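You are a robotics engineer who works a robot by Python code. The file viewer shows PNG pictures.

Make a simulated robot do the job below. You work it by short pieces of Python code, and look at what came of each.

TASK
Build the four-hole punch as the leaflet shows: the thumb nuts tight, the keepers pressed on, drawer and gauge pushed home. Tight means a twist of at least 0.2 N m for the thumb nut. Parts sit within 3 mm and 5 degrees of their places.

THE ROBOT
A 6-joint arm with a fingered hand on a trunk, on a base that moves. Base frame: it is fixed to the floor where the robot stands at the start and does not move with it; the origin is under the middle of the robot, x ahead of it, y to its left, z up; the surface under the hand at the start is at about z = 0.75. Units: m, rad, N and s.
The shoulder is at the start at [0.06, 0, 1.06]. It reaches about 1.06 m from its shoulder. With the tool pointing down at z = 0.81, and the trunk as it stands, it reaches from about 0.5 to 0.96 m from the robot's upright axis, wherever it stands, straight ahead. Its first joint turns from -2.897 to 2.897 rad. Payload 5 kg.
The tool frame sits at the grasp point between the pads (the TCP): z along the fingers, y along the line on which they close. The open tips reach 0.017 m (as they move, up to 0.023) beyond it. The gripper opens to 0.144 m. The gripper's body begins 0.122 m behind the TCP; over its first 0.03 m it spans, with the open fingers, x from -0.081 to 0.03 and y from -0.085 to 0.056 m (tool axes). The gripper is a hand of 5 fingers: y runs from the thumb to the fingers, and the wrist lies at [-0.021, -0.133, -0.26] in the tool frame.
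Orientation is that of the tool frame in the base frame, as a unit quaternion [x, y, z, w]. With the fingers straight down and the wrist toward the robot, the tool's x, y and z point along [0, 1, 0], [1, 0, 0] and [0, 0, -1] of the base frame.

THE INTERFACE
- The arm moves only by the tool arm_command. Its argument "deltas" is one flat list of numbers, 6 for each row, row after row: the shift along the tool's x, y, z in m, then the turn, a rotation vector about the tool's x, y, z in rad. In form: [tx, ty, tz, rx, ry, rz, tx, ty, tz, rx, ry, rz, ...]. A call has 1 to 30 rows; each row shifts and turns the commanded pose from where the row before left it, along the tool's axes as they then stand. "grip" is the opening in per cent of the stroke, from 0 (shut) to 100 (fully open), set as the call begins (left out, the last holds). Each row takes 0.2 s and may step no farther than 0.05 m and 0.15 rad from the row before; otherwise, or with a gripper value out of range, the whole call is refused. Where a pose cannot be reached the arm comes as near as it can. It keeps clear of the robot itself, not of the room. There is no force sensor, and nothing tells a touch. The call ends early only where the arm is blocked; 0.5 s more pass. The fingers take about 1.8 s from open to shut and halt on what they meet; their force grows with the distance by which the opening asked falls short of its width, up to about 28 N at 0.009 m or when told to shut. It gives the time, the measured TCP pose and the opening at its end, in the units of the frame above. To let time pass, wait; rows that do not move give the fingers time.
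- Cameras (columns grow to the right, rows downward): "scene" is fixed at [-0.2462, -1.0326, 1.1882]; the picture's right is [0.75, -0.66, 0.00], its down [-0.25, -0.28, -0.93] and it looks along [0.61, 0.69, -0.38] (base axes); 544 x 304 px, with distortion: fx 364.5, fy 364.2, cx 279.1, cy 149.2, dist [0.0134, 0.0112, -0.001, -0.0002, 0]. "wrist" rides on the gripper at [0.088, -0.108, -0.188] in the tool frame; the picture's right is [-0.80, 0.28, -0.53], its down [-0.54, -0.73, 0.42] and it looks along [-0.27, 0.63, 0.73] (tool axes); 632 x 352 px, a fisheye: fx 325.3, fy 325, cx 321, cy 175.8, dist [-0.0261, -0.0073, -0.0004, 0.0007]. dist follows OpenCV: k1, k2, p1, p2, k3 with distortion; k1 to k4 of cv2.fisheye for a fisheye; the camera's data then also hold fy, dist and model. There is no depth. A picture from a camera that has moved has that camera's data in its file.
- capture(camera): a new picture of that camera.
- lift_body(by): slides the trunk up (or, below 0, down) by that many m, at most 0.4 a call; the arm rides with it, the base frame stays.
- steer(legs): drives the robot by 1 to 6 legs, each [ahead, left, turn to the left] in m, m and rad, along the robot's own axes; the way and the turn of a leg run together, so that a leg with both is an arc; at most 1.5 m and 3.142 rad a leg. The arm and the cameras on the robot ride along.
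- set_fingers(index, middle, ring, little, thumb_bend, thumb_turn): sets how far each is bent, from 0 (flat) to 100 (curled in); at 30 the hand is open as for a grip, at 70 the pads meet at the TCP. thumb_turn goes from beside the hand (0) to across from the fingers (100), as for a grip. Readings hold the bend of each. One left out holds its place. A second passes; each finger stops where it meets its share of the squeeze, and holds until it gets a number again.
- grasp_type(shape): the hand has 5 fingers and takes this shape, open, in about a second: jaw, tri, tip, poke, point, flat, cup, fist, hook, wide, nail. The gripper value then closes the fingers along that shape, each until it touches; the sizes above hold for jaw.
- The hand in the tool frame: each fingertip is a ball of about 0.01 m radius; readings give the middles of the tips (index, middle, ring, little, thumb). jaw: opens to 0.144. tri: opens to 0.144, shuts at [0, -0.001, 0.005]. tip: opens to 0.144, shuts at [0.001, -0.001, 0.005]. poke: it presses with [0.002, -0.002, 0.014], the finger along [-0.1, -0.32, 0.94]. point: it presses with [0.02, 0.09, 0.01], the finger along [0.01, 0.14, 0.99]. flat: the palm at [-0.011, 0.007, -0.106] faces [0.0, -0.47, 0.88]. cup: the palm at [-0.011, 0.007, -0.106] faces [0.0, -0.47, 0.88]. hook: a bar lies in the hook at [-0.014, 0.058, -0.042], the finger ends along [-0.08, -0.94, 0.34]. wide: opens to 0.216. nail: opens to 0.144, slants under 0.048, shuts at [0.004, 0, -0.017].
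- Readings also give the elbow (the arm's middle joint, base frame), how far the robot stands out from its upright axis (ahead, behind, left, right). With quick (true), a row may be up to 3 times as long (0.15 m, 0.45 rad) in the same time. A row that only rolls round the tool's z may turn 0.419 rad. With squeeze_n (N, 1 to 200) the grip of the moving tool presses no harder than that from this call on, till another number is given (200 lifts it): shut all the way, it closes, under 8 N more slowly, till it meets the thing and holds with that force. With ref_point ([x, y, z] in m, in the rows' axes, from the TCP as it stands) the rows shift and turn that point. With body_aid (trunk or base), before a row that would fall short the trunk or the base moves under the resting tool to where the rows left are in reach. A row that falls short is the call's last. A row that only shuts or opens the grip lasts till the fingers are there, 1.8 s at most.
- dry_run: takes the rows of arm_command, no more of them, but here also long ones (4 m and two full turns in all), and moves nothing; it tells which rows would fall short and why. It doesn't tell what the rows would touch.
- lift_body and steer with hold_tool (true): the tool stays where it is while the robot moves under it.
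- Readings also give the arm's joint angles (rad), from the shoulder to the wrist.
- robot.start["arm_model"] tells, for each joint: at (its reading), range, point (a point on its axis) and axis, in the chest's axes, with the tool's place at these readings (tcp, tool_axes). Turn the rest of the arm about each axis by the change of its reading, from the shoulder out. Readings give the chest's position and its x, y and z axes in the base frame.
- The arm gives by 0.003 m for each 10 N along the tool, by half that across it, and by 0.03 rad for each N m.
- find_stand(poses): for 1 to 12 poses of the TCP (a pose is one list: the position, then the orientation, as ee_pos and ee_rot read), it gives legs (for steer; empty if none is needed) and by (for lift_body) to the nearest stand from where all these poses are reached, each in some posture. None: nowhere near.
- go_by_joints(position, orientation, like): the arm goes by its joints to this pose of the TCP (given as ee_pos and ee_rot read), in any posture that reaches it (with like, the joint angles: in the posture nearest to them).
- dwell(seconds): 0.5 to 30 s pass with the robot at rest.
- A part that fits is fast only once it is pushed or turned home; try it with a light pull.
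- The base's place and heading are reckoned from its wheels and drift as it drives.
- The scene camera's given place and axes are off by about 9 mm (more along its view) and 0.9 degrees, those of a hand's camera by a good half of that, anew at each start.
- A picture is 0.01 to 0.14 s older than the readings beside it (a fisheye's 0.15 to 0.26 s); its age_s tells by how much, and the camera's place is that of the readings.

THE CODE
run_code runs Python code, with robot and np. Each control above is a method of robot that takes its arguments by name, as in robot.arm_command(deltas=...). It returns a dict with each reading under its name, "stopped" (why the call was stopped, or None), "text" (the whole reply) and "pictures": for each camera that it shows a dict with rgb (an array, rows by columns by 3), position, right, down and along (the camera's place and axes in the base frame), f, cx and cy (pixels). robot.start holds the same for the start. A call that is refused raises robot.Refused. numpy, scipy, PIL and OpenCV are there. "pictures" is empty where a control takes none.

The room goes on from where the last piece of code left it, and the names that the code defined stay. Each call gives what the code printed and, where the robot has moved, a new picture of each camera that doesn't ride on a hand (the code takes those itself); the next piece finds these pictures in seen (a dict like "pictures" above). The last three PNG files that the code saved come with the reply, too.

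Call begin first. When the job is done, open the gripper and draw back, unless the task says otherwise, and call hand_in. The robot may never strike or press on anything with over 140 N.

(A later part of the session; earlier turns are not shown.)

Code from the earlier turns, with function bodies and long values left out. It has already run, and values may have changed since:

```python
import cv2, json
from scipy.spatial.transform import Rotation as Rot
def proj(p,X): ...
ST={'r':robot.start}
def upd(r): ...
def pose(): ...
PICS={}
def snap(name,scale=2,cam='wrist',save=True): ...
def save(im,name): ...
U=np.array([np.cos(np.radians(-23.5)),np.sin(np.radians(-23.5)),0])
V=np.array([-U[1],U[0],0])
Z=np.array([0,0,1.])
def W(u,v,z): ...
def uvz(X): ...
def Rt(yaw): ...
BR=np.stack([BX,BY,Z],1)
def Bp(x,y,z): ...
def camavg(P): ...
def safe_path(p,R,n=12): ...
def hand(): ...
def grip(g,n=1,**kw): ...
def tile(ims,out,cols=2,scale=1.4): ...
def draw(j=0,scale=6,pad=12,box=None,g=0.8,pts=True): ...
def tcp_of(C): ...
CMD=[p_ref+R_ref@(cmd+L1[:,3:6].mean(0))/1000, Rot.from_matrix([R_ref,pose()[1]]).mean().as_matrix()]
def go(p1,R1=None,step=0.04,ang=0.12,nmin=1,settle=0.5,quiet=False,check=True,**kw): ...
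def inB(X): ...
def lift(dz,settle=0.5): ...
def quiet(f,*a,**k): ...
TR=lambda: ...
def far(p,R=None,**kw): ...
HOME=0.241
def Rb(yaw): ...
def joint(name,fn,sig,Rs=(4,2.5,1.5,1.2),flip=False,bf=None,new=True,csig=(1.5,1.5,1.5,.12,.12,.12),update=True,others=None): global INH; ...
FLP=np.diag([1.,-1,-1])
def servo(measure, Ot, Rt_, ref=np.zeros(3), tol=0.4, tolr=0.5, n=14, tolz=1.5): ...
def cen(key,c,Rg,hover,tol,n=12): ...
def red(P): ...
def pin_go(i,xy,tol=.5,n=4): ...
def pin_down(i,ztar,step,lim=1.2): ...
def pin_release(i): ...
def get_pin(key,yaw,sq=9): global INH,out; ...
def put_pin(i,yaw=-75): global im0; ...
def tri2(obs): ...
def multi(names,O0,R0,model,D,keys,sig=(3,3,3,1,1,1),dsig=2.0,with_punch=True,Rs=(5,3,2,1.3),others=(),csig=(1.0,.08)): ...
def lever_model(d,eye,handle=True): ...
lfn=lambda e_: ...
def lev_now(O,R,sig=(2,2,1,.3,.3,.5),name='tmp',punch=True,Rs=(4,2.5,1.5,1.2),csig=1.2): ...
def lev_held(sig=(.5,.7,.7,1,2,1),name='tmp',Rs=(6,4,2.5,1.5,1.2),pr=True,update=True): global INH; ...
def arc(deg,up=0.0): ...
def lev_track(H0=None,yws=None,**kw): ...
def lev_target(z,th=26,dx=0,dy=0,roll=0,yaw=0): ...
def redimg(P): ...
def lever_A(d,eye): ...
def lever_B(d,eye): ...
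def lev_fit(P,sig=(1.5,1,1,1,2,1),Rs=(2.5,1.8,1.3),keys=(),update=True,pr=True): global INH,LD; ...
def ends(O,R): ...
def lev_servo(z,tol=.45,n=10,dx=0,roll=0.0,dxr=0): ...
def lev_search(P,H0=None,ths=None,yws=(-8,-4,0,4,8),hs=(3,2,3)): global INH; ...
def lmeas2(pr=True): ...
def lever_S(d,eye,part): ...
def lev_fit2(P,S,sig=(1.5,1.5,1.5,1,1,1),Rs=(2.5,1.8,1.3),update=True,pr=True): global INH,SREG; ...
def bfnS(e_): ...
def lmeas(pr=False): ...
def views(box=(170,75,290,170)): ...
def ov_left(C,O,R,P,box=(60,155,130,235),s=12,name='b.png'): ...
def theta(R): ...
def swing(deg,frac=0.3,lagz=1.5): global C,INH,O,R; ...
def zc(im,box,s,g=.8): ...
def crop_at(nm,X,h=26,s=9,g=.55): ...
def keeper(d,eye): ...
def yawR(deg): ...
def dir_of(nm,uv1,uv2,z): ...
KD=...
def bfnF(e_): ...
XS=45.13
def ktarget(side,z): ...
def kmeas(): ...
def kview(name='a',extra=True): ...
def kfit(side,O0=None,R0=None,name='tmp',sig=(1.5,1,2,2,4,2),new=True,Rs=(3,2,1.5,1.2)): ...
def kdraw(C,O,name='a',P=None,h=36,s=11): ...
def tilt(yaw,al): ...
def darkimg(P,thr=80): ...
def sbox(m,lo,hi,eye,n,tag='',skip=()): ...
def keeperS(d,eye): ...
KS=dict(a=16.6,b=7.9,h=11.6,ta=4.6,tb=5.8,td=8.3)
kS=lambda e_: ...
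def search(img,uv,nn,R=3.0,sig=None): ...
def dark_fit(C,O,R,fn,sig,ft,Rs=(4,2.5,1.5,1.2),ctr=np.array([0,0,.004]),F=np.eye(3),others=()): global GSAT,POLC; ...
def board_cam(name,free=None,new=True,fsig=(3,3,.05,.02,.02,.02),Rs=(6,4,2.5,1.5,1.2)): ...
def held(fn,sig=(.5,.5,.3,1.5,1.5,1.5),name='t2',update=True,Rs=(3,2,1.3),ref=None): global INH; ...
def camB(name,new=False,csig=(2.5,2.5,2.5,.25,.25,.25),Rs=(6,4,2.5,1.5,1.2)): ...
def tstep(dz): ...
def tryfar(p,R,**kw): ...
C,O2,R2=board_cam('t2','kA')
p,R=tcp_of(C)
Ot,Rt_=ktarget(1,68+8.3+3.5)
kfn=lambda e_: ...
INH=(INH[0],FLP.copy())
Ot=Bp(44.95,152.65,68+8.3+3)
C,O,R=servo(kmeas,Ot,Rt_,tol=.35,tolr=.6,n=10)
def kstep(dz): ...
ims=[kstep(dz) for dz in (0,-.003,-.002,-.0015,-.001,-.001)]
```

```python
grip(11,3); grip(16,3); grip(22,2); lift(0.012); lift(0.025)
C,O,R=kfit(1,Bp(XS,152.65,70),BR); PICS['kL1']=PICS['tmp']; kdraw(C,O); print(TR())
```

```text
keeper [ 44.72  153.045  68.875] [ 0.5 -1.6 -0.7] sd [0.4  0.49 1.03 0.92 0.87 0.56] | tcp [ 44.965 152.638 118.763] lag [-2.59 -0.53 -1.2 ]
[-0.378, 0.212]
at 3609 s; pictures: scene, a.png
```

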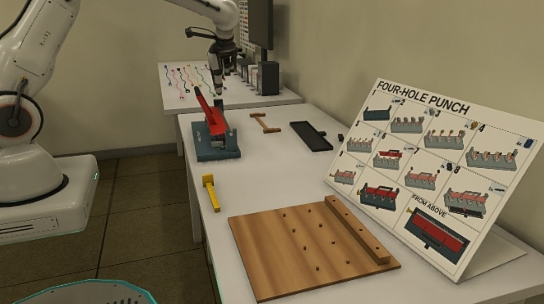

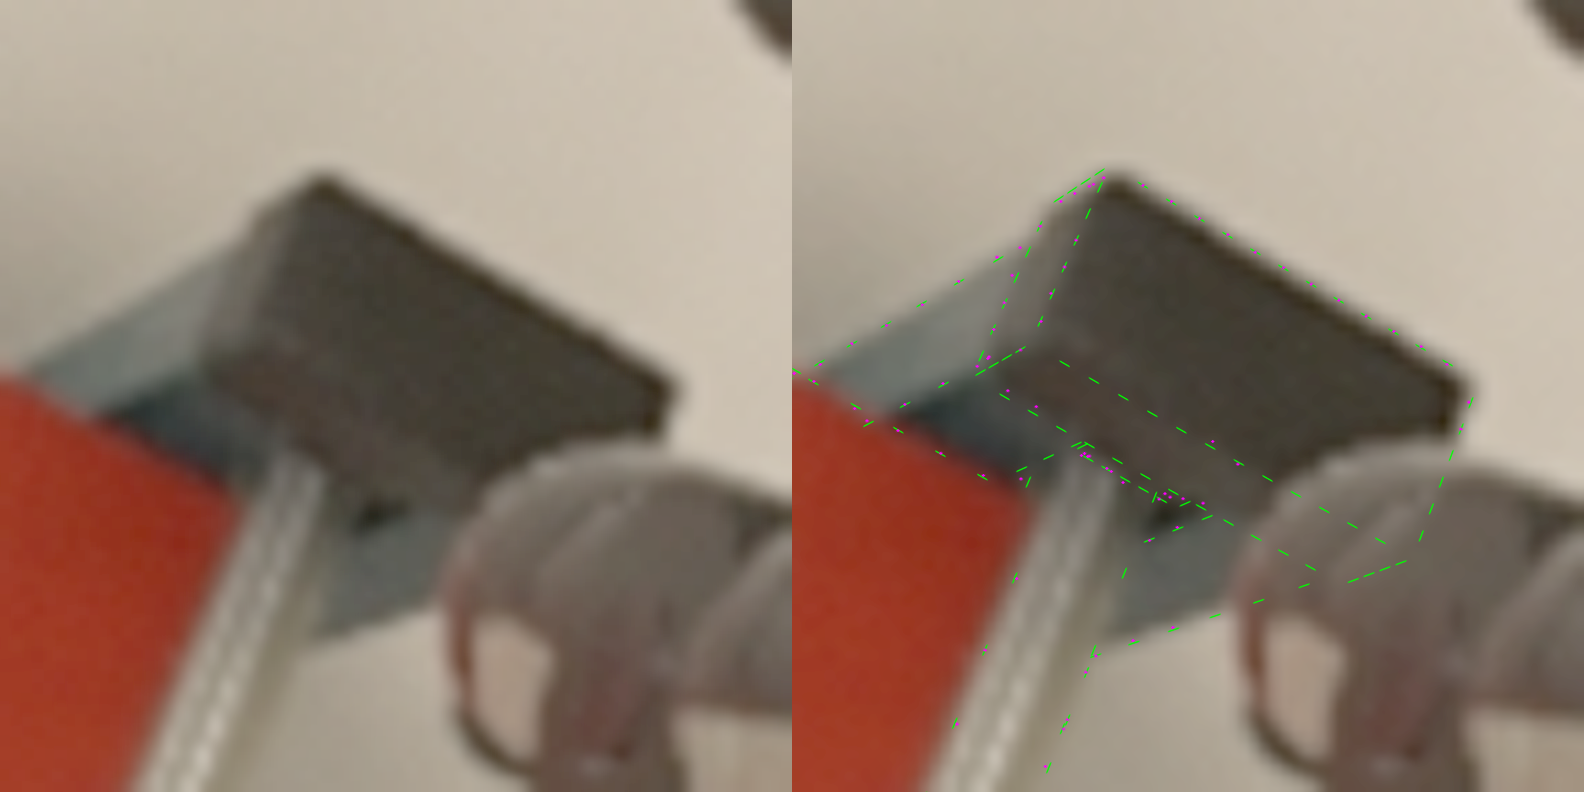

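```python
KL=(O,R)
go(CMD[0]+Z*0.075,quiet=True); lift(TR()[1]-HOME); print(inB(pose()[0]))
assert inB(pose()[0])[2]>150
upd(robot.grasp_type(shape='poke')); upd(robot.dwell(seconds=1)); hand()
snap('sk0',cam='scene',save=False)
ft=np.array(ST['r']['fingertips'])[0]
tgt=Bp(XS,152.8,80+10+22)
far(tgt-Rb(90)@ft,Rb(90),quiet=True)
C,O,R=kfit(1,*KL); p,Rr=tcp_of(C); print('tip centre',inB(p+Rr@ft)); kdraw(C,O,h=50,s=8)
```

```text
go err [-0.7  0.7 -3.5] [ 0.23  0.1  -0.04]
[ 45.839 152.844 163.264]
poke 0.0002 [71.0, 93.0, 95.0, 96.0, 100.0, 100.0] [[3.5, 0.2, 2.9], [-12.6, -5.0, -67.0], [-35.7, -9.5, -79.4], [-52.5, -11.9, -89.0], [9.2, -5.6, -58.3]]
keeper [ 45.321 153.771  67.557] [ 0.9 -2.9 -0.8] sd [0.37 0.43 0.88 0.88 0.9  0.62] | tcp [ 48.35  153.485 111.615] lag [-0.1  -0.42 -2.49]
tip centre [ 44.844 153.694 108.722]
at 3615 s; pictures: scene, a.png
```

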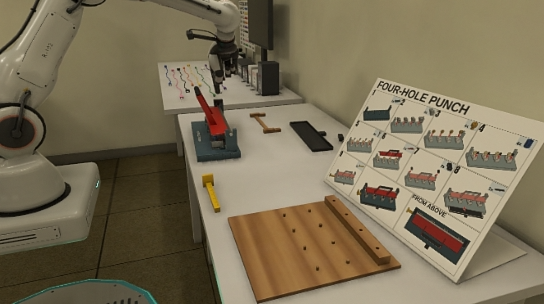

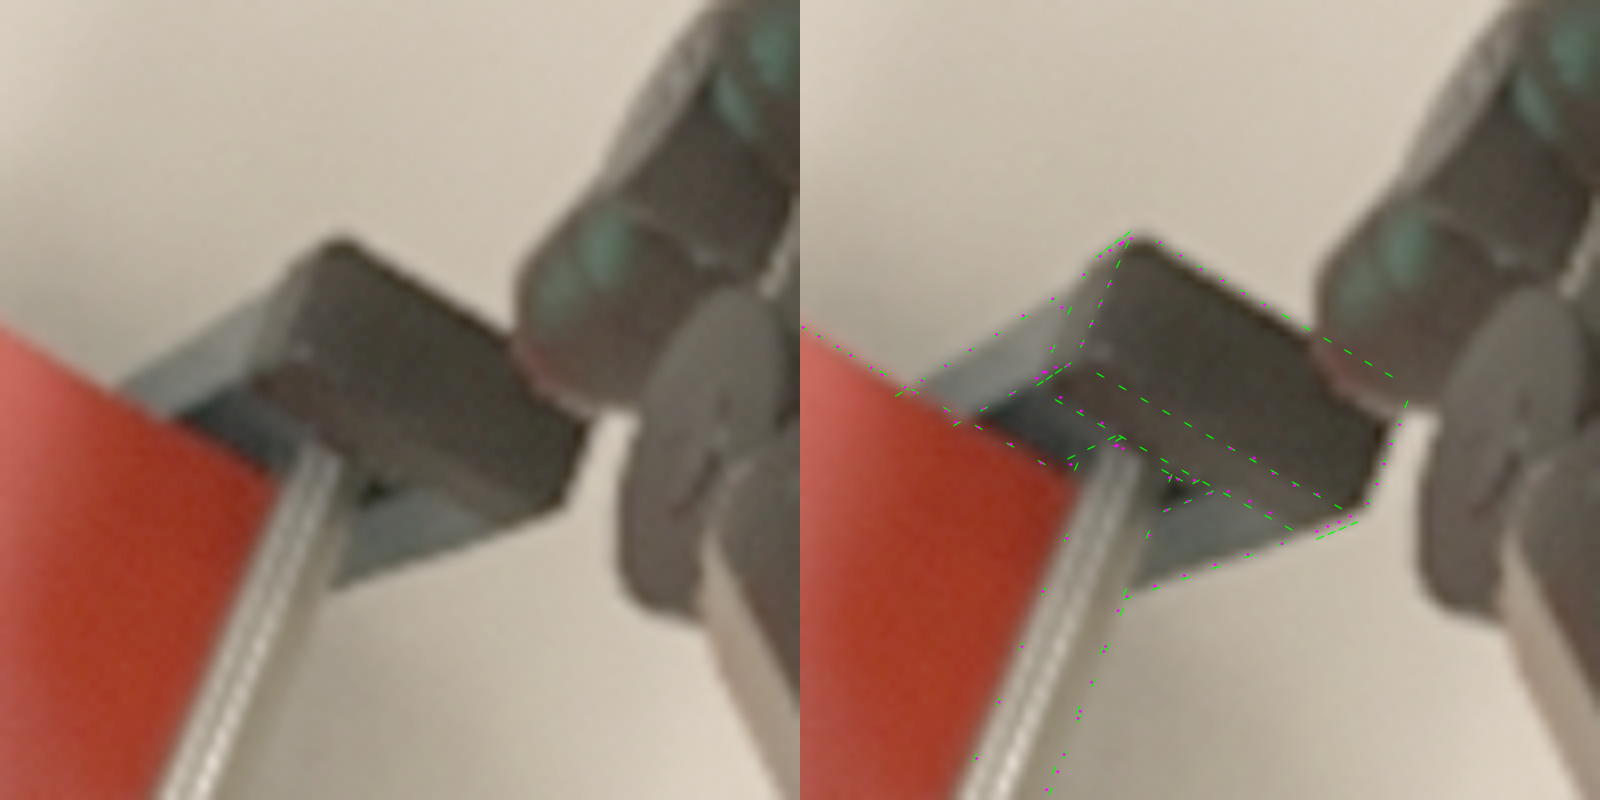

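```python
def pstep(dz,side=1,K=None):
    if dz: lift(dz)
    C,O,R=quiet(kfit,side,*K,sig=(1,1,1.5,1,2,1)); p,Rr=tcp_of(C); f=np.array(ST['r']['fingertips'])[0]
    print('keeper',inB(O).round(1),np.degrees(Rot.from_matrix(BR.T@R).as_rotvec()).round(1),'tip',inB(p+Rr@f).round(1),'f',(f*1000).round(1),'lag',(BR.T@(p-CMD[0])*1000).round(1),'kin lag',(BR.T@(pose()[0]-CMD[0])*1000).round(1))
    return zc(PICS['tmp']['rgb'],(265,210,345,290),6,.6)
KL=(Bp(XS,153,68.5),BR)
quiet(go,CMD[0]+BR@np.array([0.2,-.8,-10])/1000,quiet=True)
ims=[pstep(dz,1,KL) for dz in (0,-.005,-.002,-.002,-.002,-.002)]
tile(ims,'a',cols=3,scale=1)
```

```text
keeper [ 45.  154.1  67.1] [-0.1 -0.9  0.3] tip [ 44.5 151.2  96.6] f [ 4.  -1.   4.3] lag [-0.2 -1.  -3.2] kin lag [ 0.1 -1.6 -2.6]
keeper [ 44.9 153.5  68.1] [-0.  -1.2 -0. ] tip [ 44.  151.6  91.1] f [ 4.  -1.   4.3] lag [-0.7 -0.6 -3.7] kin lag [-1.3 -1.4 -3.5]
keeper [ 45.1 153.4  68.3] [ 0.4 -2.1 -0.9] tip [ 44.  150.8  89.3] f [ 4.  -1.   4.3] lag [-0.6 -1.3 -3.5] kin lag [-1.2 -1.2 -1.2]
keeper [ 45.1 153.   68.1] [ 0.4 -0.4  0. ] tip [ 45.5 151.2  88.6] f [ 2.8 -1.   4.1] lag [-0.3 -0.9 -2.4] kin lag [-0.9 -0.9  0.7]
keeper [ 45.5 153.1  67.9] [ 0.4 -1.5 -0.9] tip [ 45.4 151.2  88.6] f [ 2.8 -1.   4.1] lag [-0.4 -1.  -0.4] kin lag [ 0.4 -1.5  1.2]
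keeper [ 45.7 152.9  68.5] [-0.  -2.5  0. ] tip [ 45.7 150.6  89.7] f [ 2.5 -1.5  3.8] lag [-0.5 -1.   2.4] kin lag [-0.7 -1.4  1.8]
at 3623 s; pictures: scene, a.png
```

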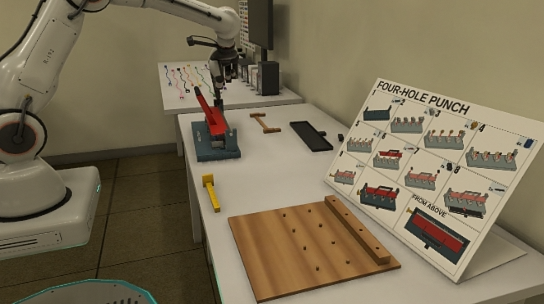

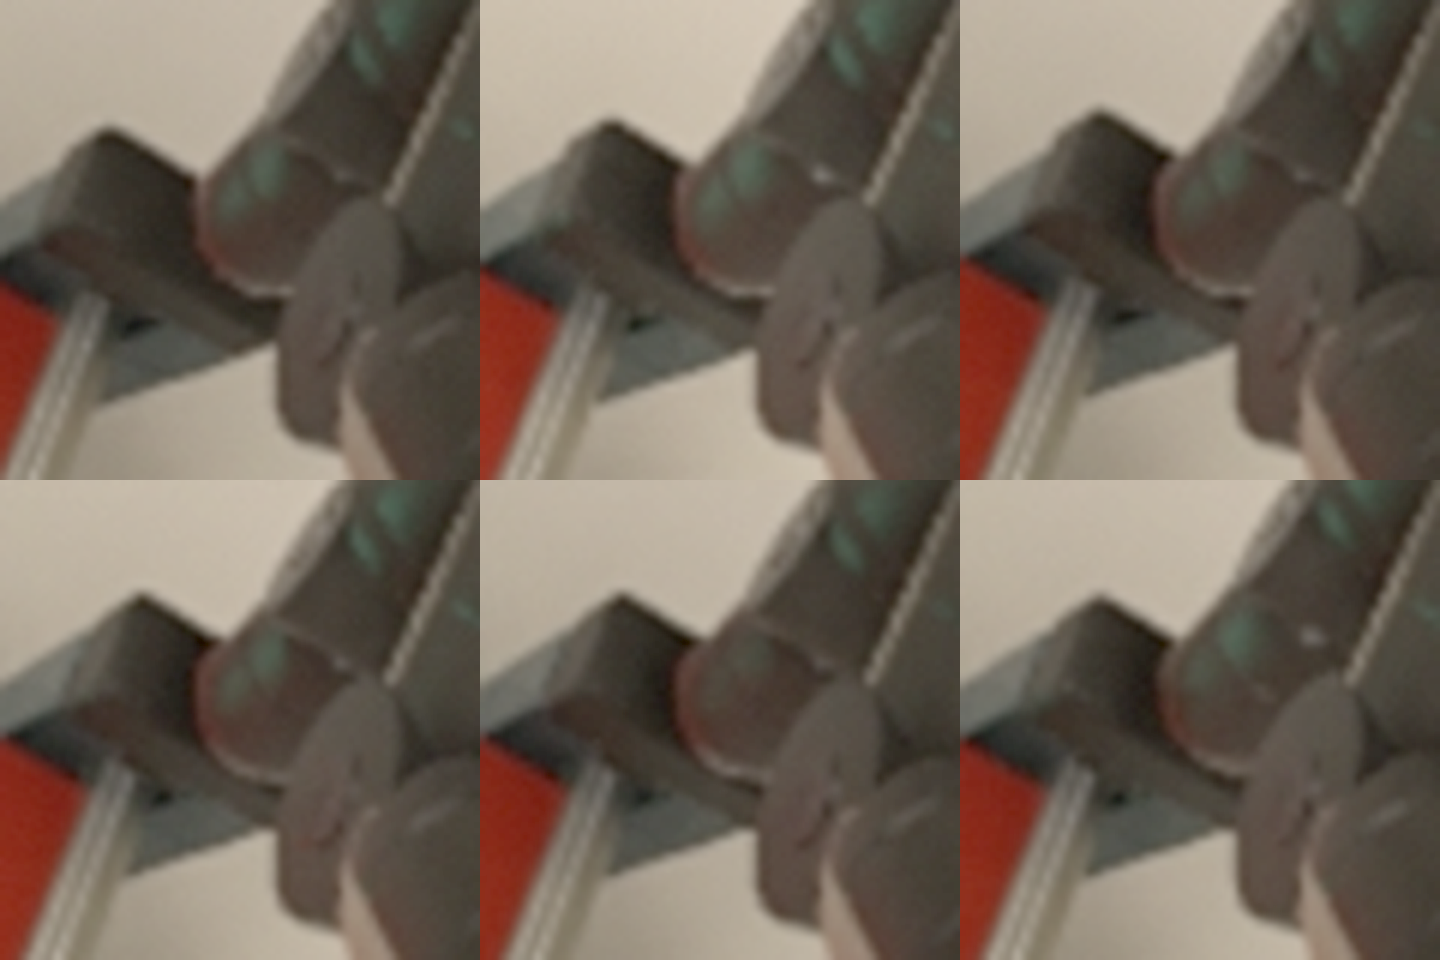

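```python
ims=[]
for dz in (-.002,-.002,-.002,-.0015):
    ims.append(pstep(dz,1,KL))
    f=np.array(ST['r']['fingertips'])[0]*1000
    if abs(f[1]+1)>3.5 or abs(f[0]-3.5)>3.5: break
tile(ims,'a',cols=4,scale=1); hand()
```

```text
keeper [ 45.4 153.   68.2] [ 0.5 -0.9 -0.1] tip [ 45.5 150.6  89.2] f [ 2.7 -1.1  3.6] lag [-0.4 -1.4  3.7] kin lag [-0.7 -1.6  3.6]
keeper [ 45.5 152.9  68.4] [-0.1 -1.6 -0.1] tip [ 45.3 152.9  90.2] f [2.8 1.2 3.5] lag [-0.6 -1.5  6.6] kin lag [-0.2 -1.9  8.4]
keeper [ 44.8 153.3  67.8] [0.2 0.4 0.7] tip [ 43.5 151.9  90. ] f [ 5.  -2.3  2.9] lag [-0.2  1.1  7.8] kin lag [-0.1  1.1  8.9]
keeper [ 45.4 153.1  68. ] [ 0.1 -1.1  0.2] tip [ 44.8 151.7  89.7] f [ 4.  -4.2  2.5] lag [0.1 2.8 8.7] kin lag [-0.4  2.7 10.1]
poke 0.0002 [72.0, 93.0, 95.0, 96.0, 100.0, 100.0] [[4.0, -4.2, 2.5], [-12.6, -5.0, -67.0], [-35.7, -9.5, -79.4], [-52.5, -11.9, -89.0], [8.3, -5.7, -57.5]]
at 3628 s; pictures: scene, a.png
```

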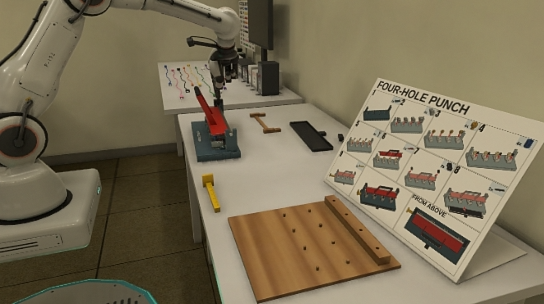

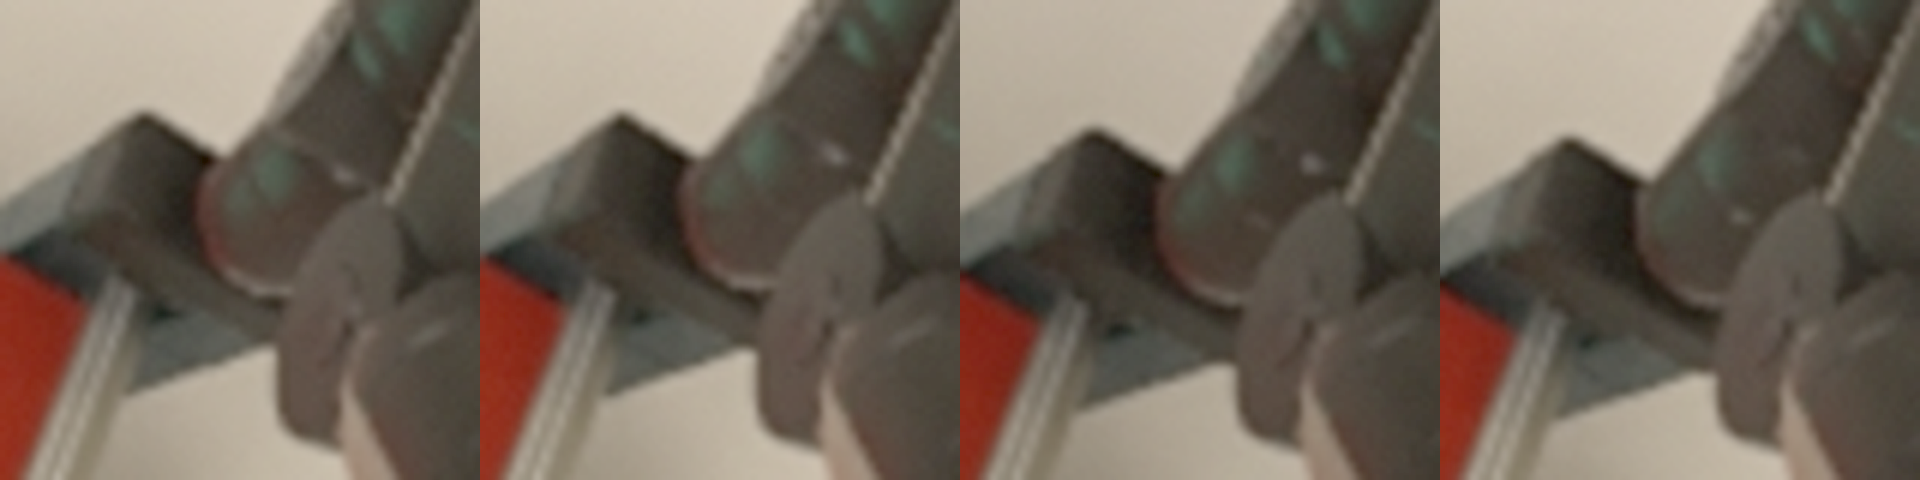

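```python
for dz in (.004,.005,.006,.02): lift(dz)
C,O,R=kfit(1,*KL); KL=(O,R); kdraw(C,O,h=40,s=10)
go(CMD[0]+Z*0.06,quiet=True); print(TR(),inB(pose()[0]))
assert inB(pose()[0])[2]-(HOME-TR()[1])*1000>150
lift(TR()[1]-HOME); upd(robot.grasp_type(shape='tip')); grip(18,2); print(TR(),inB(pose()[0]))
snap('sk1',cam='scene',save=False)
tile([zc(PICS[n]['rgb'],(205,92,235,122),25,.7) for n in ('sk0','sk1')],'b',scale=1)
```

```text
keeper [ 44.027 153.828  69.053] [-1.2  2.7  0.9] sd [0.48 0.58 1.45 1.29 1.68 0.83] | tcp [ 48.792 152.48  114.441] lag [ 0.14 -0.63 -4.16]
[-0.363, 0.227] [ 51.3   152.03  176.564]
[-0.349, 0.241] [ 50.716 152.519 162.464]
at 3640 s; pictures: scene, a.png, b.png
```

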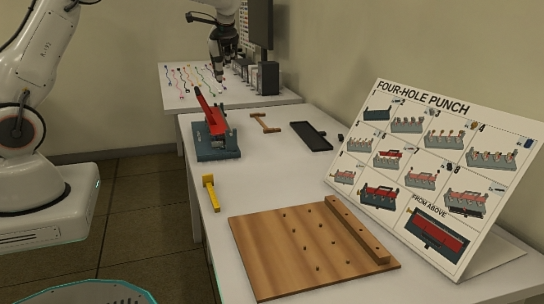

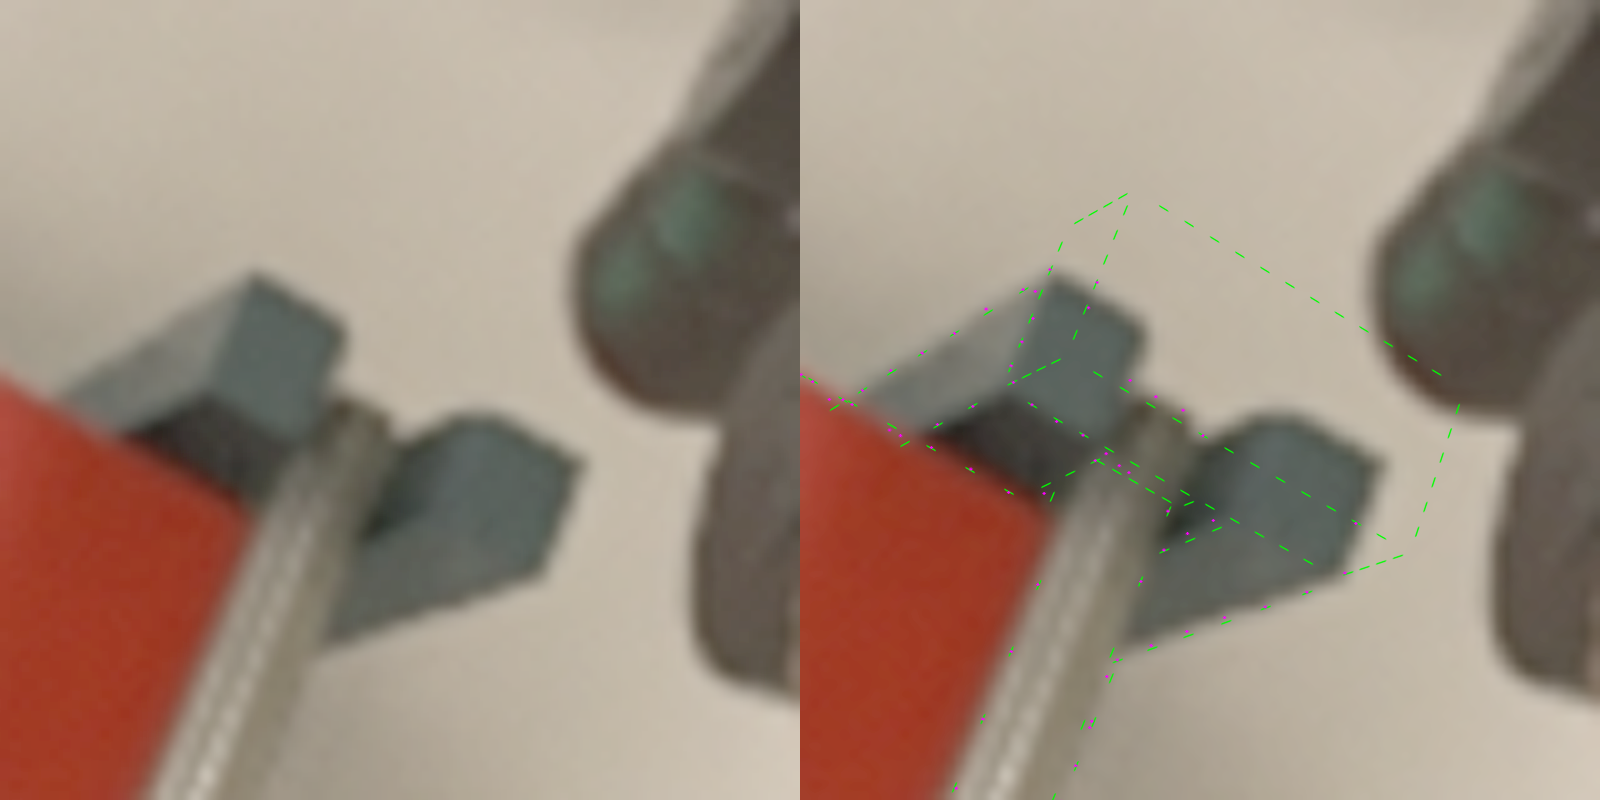

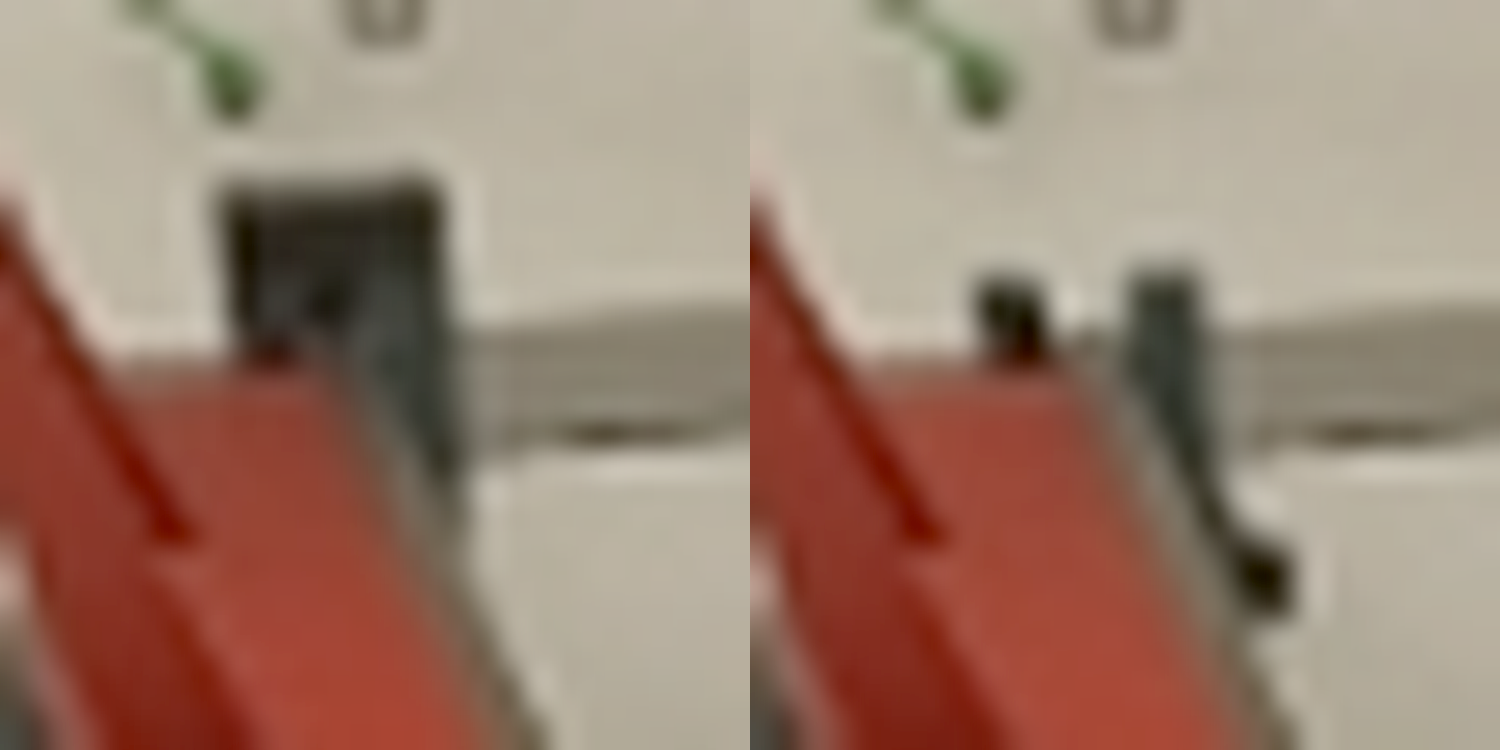

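```python
snap('g0',save=False)
far(Bp(120,150,165),Rt(45),quiet=True); snap('g1',save=False)
far(Bp(150,120,130),Rt(10),quiet=True); snap('g2',save=False)
S=snap('sc',cam='scene',save=False)
tile([PICS['g0']['rgb'],PICS['g1']['rgb'],PICS['g2']['rgb'],cv2.resize(S['rgb'][80:168,170:328],None,fx=4,fy=4,interpolation=cv2.INTER_CUBIC)],'a',scale=1.5)
```

```text
at 3644 s; pictures: scene, a.png
```

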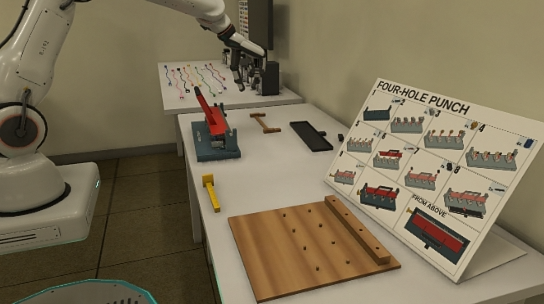

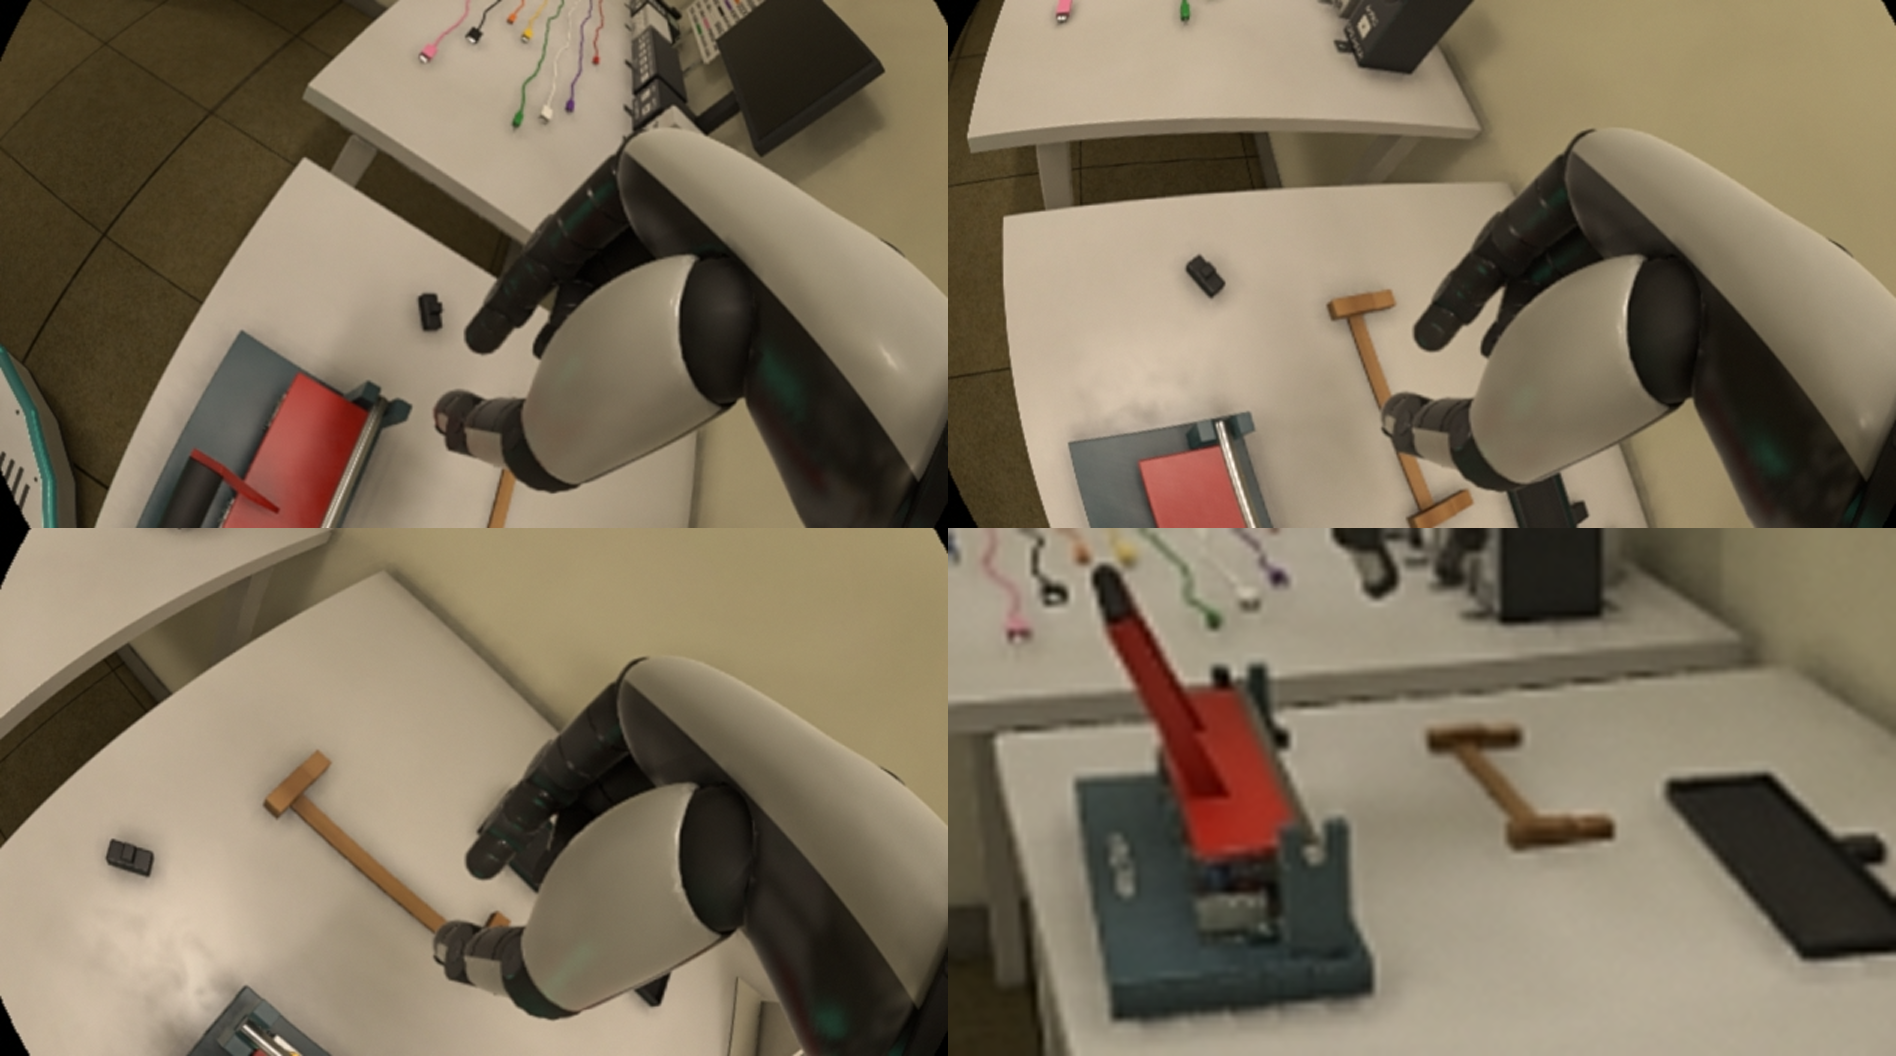

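```python
K0,e=tri2([('g0',(287,208)),('g1',(172,185)),('g2',(87,220))]); print(uvz(K0),e)
u0,v0=uvz(K0)[:2]
far(W(0.46,0.33,0.90),Rt(20),quiet=True)
for i,(du,dv,z,yw) in enumerate([(0.0,-0.04,0.85,10),(0.03,-0.02,0.84,50),(0.04,0.0,0.84,90)]):
    if tryfar(W(u0+du,v0+dv,z),Rt(yw)): snap('gv%d'%i,save=False)
tile([crop_at(n,K0,h=32,s=7) for n in ('gv0','gv1','gv2','g0','g1','g2')],'a',cols=3,scale=1)
```

```text
[0.431 0.388 0.768] [0.6, 1.2, 1.3]
at 3651 s; pictures: scene, a.png
```

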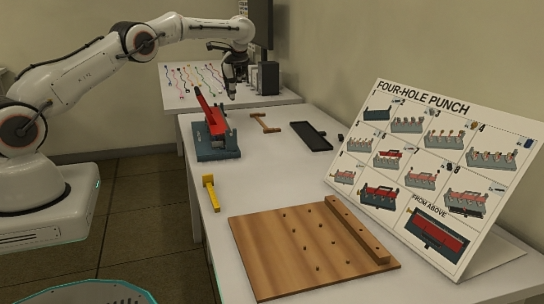

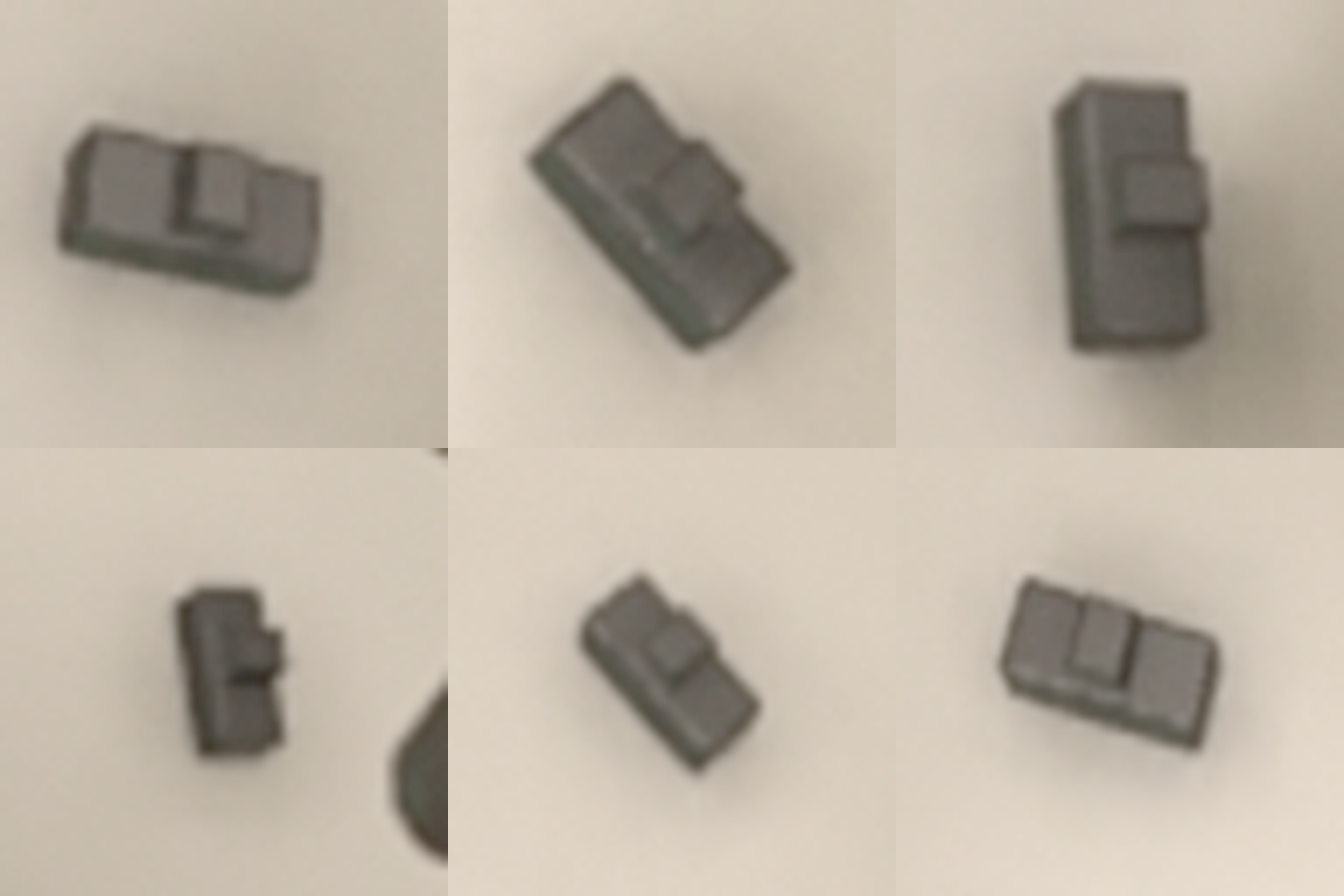

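```python
c0=proj(camavg(PICS['gv2']),K0)[0]
a_,b_,yw=dir_of('gv2',tuple(c0+np.array([(1137-896-224)/7,(85-224)/7])),tuple(c0+np.array([(1150-896-224)/7,(335-224)/7])),0.7655); print(a_,b_,yw)
R0=yawR(yw)@np.diag([1,-1,-1.]); O0=W(*((a_+b_)/2)[:2],0.7535+.012)
OG,RG,KD3=multi(['gv0','gv1','gv2','g1','g2','g0'],O0,R0,keeperS,KS,['a','b','h','ta','tb','td'],sig=(3,3,1,.1,.1,5),with_punch=False,csig=(.8,.06),dsig=.5)
tile([draw(j,8,pad=8) for j in range(4)],'a',cols=4,scale=1)
yG=np.degrees(np.arctan2(RG[:,0]@V,RG[:,0]@U)); print(yG)
for y_ in (yG,yG+180):
    for be in (10,20,30): print(round(y_),be,safe_path(W(*uvz(OG)[:2],0.77),tilt(y_,be),8))
```

```text
[0.426 0.407 0.765] [0.441 0.378 0.765] -62.00554738128011
fit n [54, 53, 51, 51, 53, 50] med|r| [0.17, 0.13, 0.17, 0.09, 0.11, 0.28]
{'a': (16.4, 0.06), 'b': (7.33, 0.06), 'h': (11.88, 0.28), 'ta': (4.71, 0.09), 'tb': (5.64, 0.13), 'td': (7.86, 0.31)}
at [432.311 392.041 766.588] rot [155.785 -90.128   0.01 ] sd [0.354 0.466 0.803 0.099 0.098 0.24 ]
-60.10246890979563
-60 10 (np.float64(0.0), np.float64(0.51), np.float64(0.76), array([-0.96 ,  1.207,  0.   ,  0.475, -1.294,  1.967,  1.447]))
-60 20 (np.float64(0.0), np.float64(0.36), np.float64(1.03), array([-0.986,  0.989,  0.   ,  0.909, -1.224,  1.612,  1.882]))
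-60 30 (np.float64(0.0), np.float64(0.24), np.float64(1.87), array([-1.012,  0.886,  0.   ,  1.15 ,  2.654, -1.405, -0.115]))
120 10 (np.float64(0.0404), np.float64(1.5), np.float64(0.29), array([-0.585,  1.354,  0.   ,  0.205,  0.035,  1.936, -2.052]))
120 20 (np.float64(0.0713), np.float64(1.59), np.float64(0.25), array([-0.576,  1.367,  0.   ,  0.205,  0.014,  2.027, -2.015]))
120 30 (np.float64(0.1012), np.float64(1.68), np.float64(0.42), array([-0.565,  1.384,  0.   ,  0.205, -0.   ,  2.121, -1.976]))
at 3651 s; pictures: a.png
```

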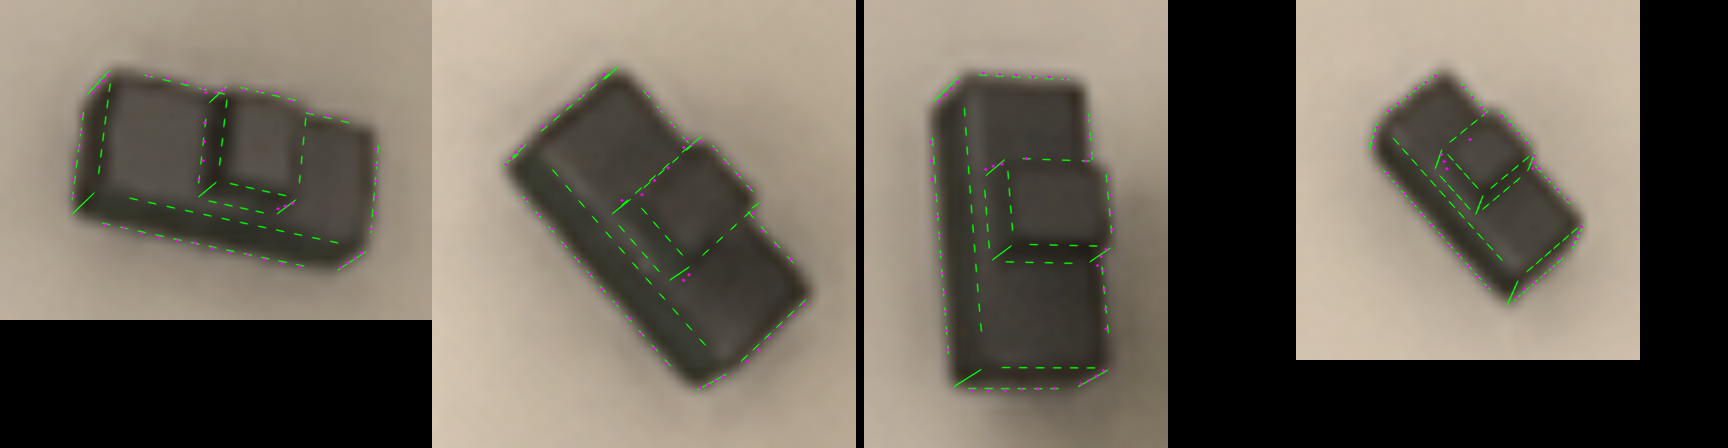

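```python
OG=W(*uvz(OG)[:2],0.7535+.0122); BOARD={'kA':(OG,RG,kS)}
far(W(0.43,0.37,0.89),Rt(20),quiet=True); far(W(0.43,0.37,0.89),tilt(-30,5),quiet=True)
RgT=tilt(-60,20); print(safe_path(W(0.43,0.38,0.87),RgT,10))
far(W(0.43,0.38,0.87),RgT,quiet=True)
upd(robot.grasp_type(shape='poke')); upd(robot.dwell(seconds=1)); hand()
ft=np.array([3.7,-1.0,3.8])/1000
sdir=yawR(yG+90)[:,0]; K00=W(*uvz(OG)[:2],0.7535)
ball=K00-sdir*0.0195+Z*0.0193; TC=ball-RgT@ft; cT=RgT.T@(OG-TC)
far(TC+Z*0.035,RgT,quiet=True)
d=cen('kA',cT,RgT,0.02,0.8); save(draw(0,6,pad=50),'a'); print(ST['r']['joint angles'],TR())
```

```text
(np.float64(0.0), np.float64(1.56), np.float64(0.06), array([-0.978,  0.87 ,  0.   ,  0.873, -1.27 ,  1.756,  1.707]))
poke 0.0003 [71.0, 93.0, 95.0, 96.0, 100.0, 100.0] [[3.2, -0.2, 4.2], [-12.8, -5.0, -67.3], [-34.9, -10.1, -77.8], [-53.2, -12.9, -87.2], [9.3, -5.0, -57.6]]
go err [ 3.   0.9 -0.4] [ 0.03  0.15 -0.09]
d [ -4.58  -0.04 -14.24] [ 0.03 -0.12  0.11]
d [ 1.83 -0.06  0.04] [-0.04 -0.11  0.12]
d [ 0.25  0.15 -1.12] [-0.01 -0.07  0.08]
[-1.002, 0.869, 0.0, 1.052, -1.22, 1.602, 1.913] [-0.349, 0.241]
at 3665 s; pictures: scene, a.png
```

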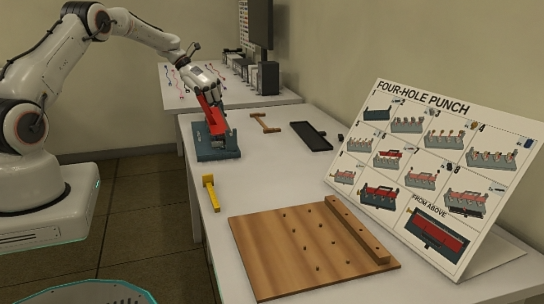

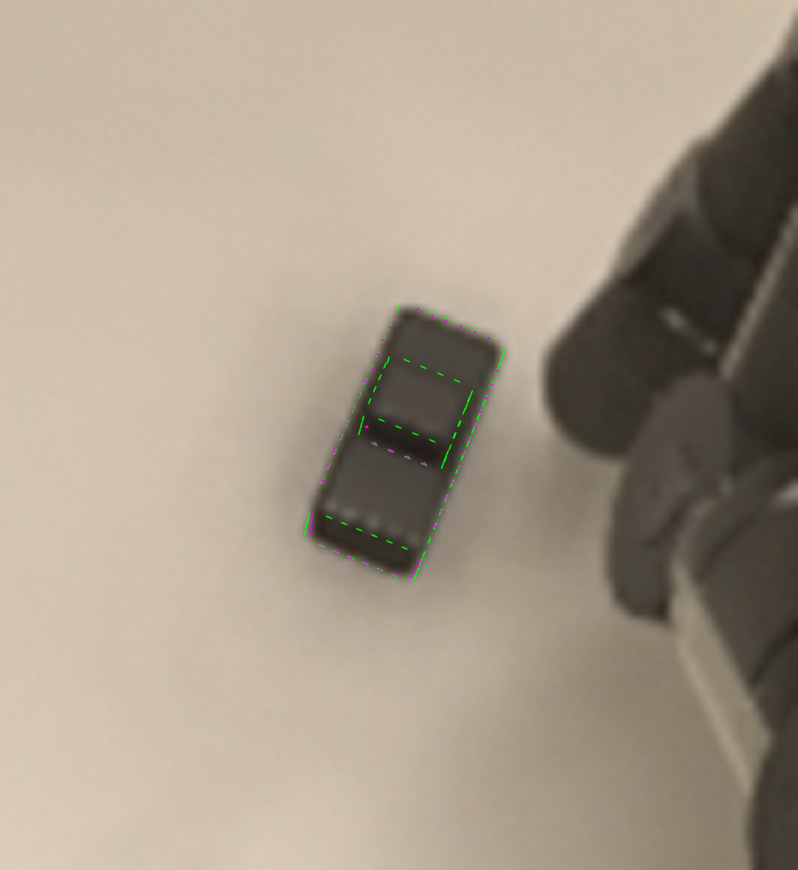

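```python
lift(d[2]-0.02+0.003); d=cen('kA',cT,RgT,0.003,0.6); lift(d[2]-0.003)
p0=CMD[0].copy(); ims=[]
def arcpt(a): # ball centre for arc angle a (deg from vertical)
    return sdir*(7.8+30.4*np.sin(np.radians(a))+19.5)/1000+Z*(30.4*np.cos(np.radians(a))-19.3)/1000
def kpic(): return zc(snap('tmp',save=False)['rgb'],(245,195,345,295),4,.6)
ims.append(kpic())
for a in (-50.6,-45,-39,-33):
    quiet(go,p0+arcpt(a),step=.001,quiet=True,settle=.3); ims.append(kpic())
tile(ims,'a',cols=5,scale=.95)
```

```text
d [0.36 0.01 0.56] [-0.02 -0.11  0.1 ]
Traceback (most recent call last):
  File "code297", line 8, in <module>
    quiet(go,p0+arcpt(a),step=.001,quiet=True,settle=.3); ims.append(kpic())
    ~~~~~^^^^^^^^^^^^^^^^^^^^^^^^^^^^^^^^^^^^^^^^^^^^^^^
  File "code45", line 9, in quiet
    with contextlib.redirect_stdout(io.StringIO()): return f(*a,**k)
                                                           ~^^^^^^^^
  File "code34", line 14, in go
    if settle: upd(robot.dwell(seconds=settle))
                   ~~~~~~~~~~~^^^^^^^^^^^^^^^^
Refused: 0.3 is not a number from 0.5 to 30
at 3669 s; pictures: scene
```

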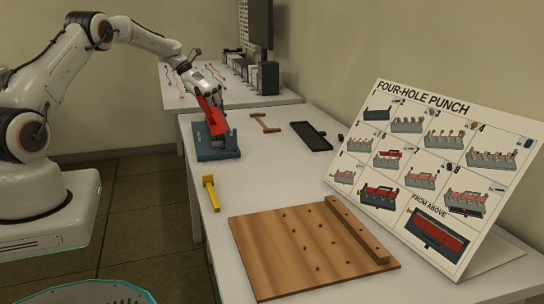

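```python
ims.append(kpic())
for a in (-45,-39,-33):
    quiet(go,p0+arcpt(a),step=.001,quiet=True); ims.append(kpic())
tile(ims,'a',cols=5,scale=.95)
```

```text
at 3673 s; pictures: scene, a.png
```

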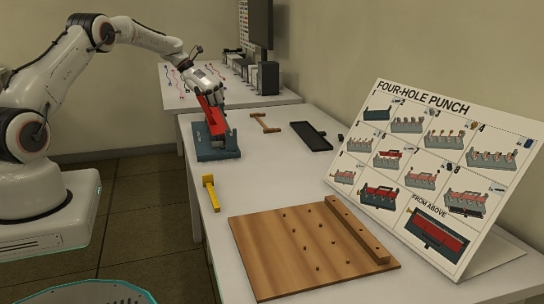

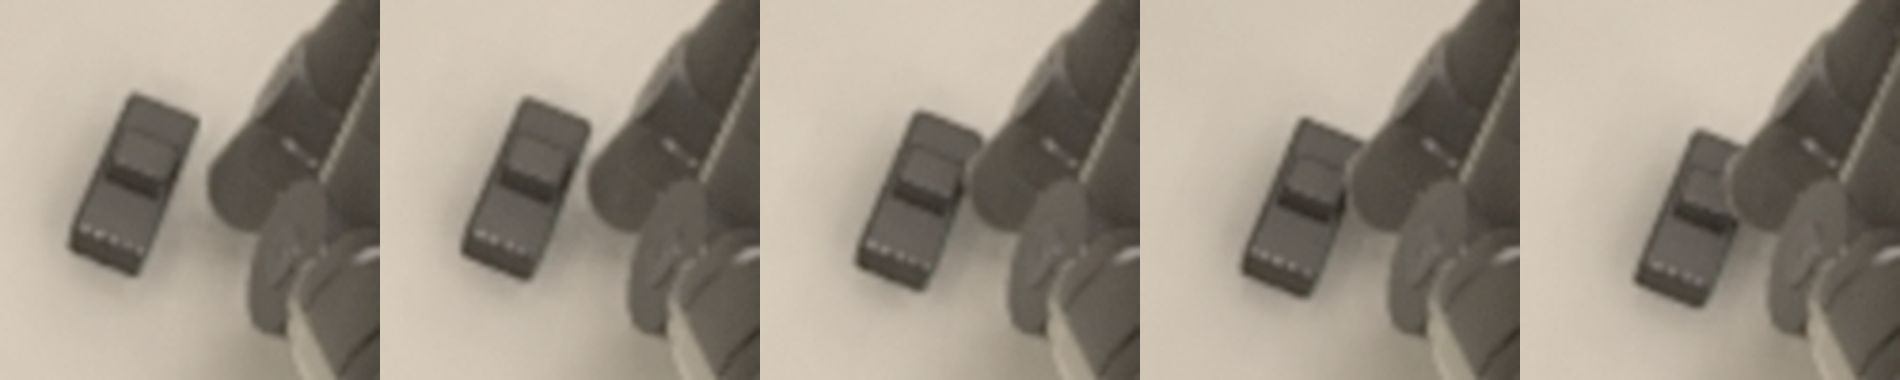

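```python
quiet(go,p0+arcpt(-50.6)+Z*0.003-sdir*0.002,step=.002,quiet=True); quiet(go,p0-Z*0.0008+sdir*0.002,step=.002,quiet=True)
def arcpt(a): return sdir*(7.8+28.4*np.sin(np.radians(a))+19.5+1.2)/1000+Z*(28.4*np.cos(np.radians(a))-19.3)/1000
ims=[kpic()]
for a in (-49.4,-44,-38,-32):
    quiet(go,p0+arcpt(a),step=.001,quiet=True); ims.append(kpic())
tile(ims,'a',cols=5,scale=.95)
```

```text
at 3682 s; pictures: scene, a.png
```

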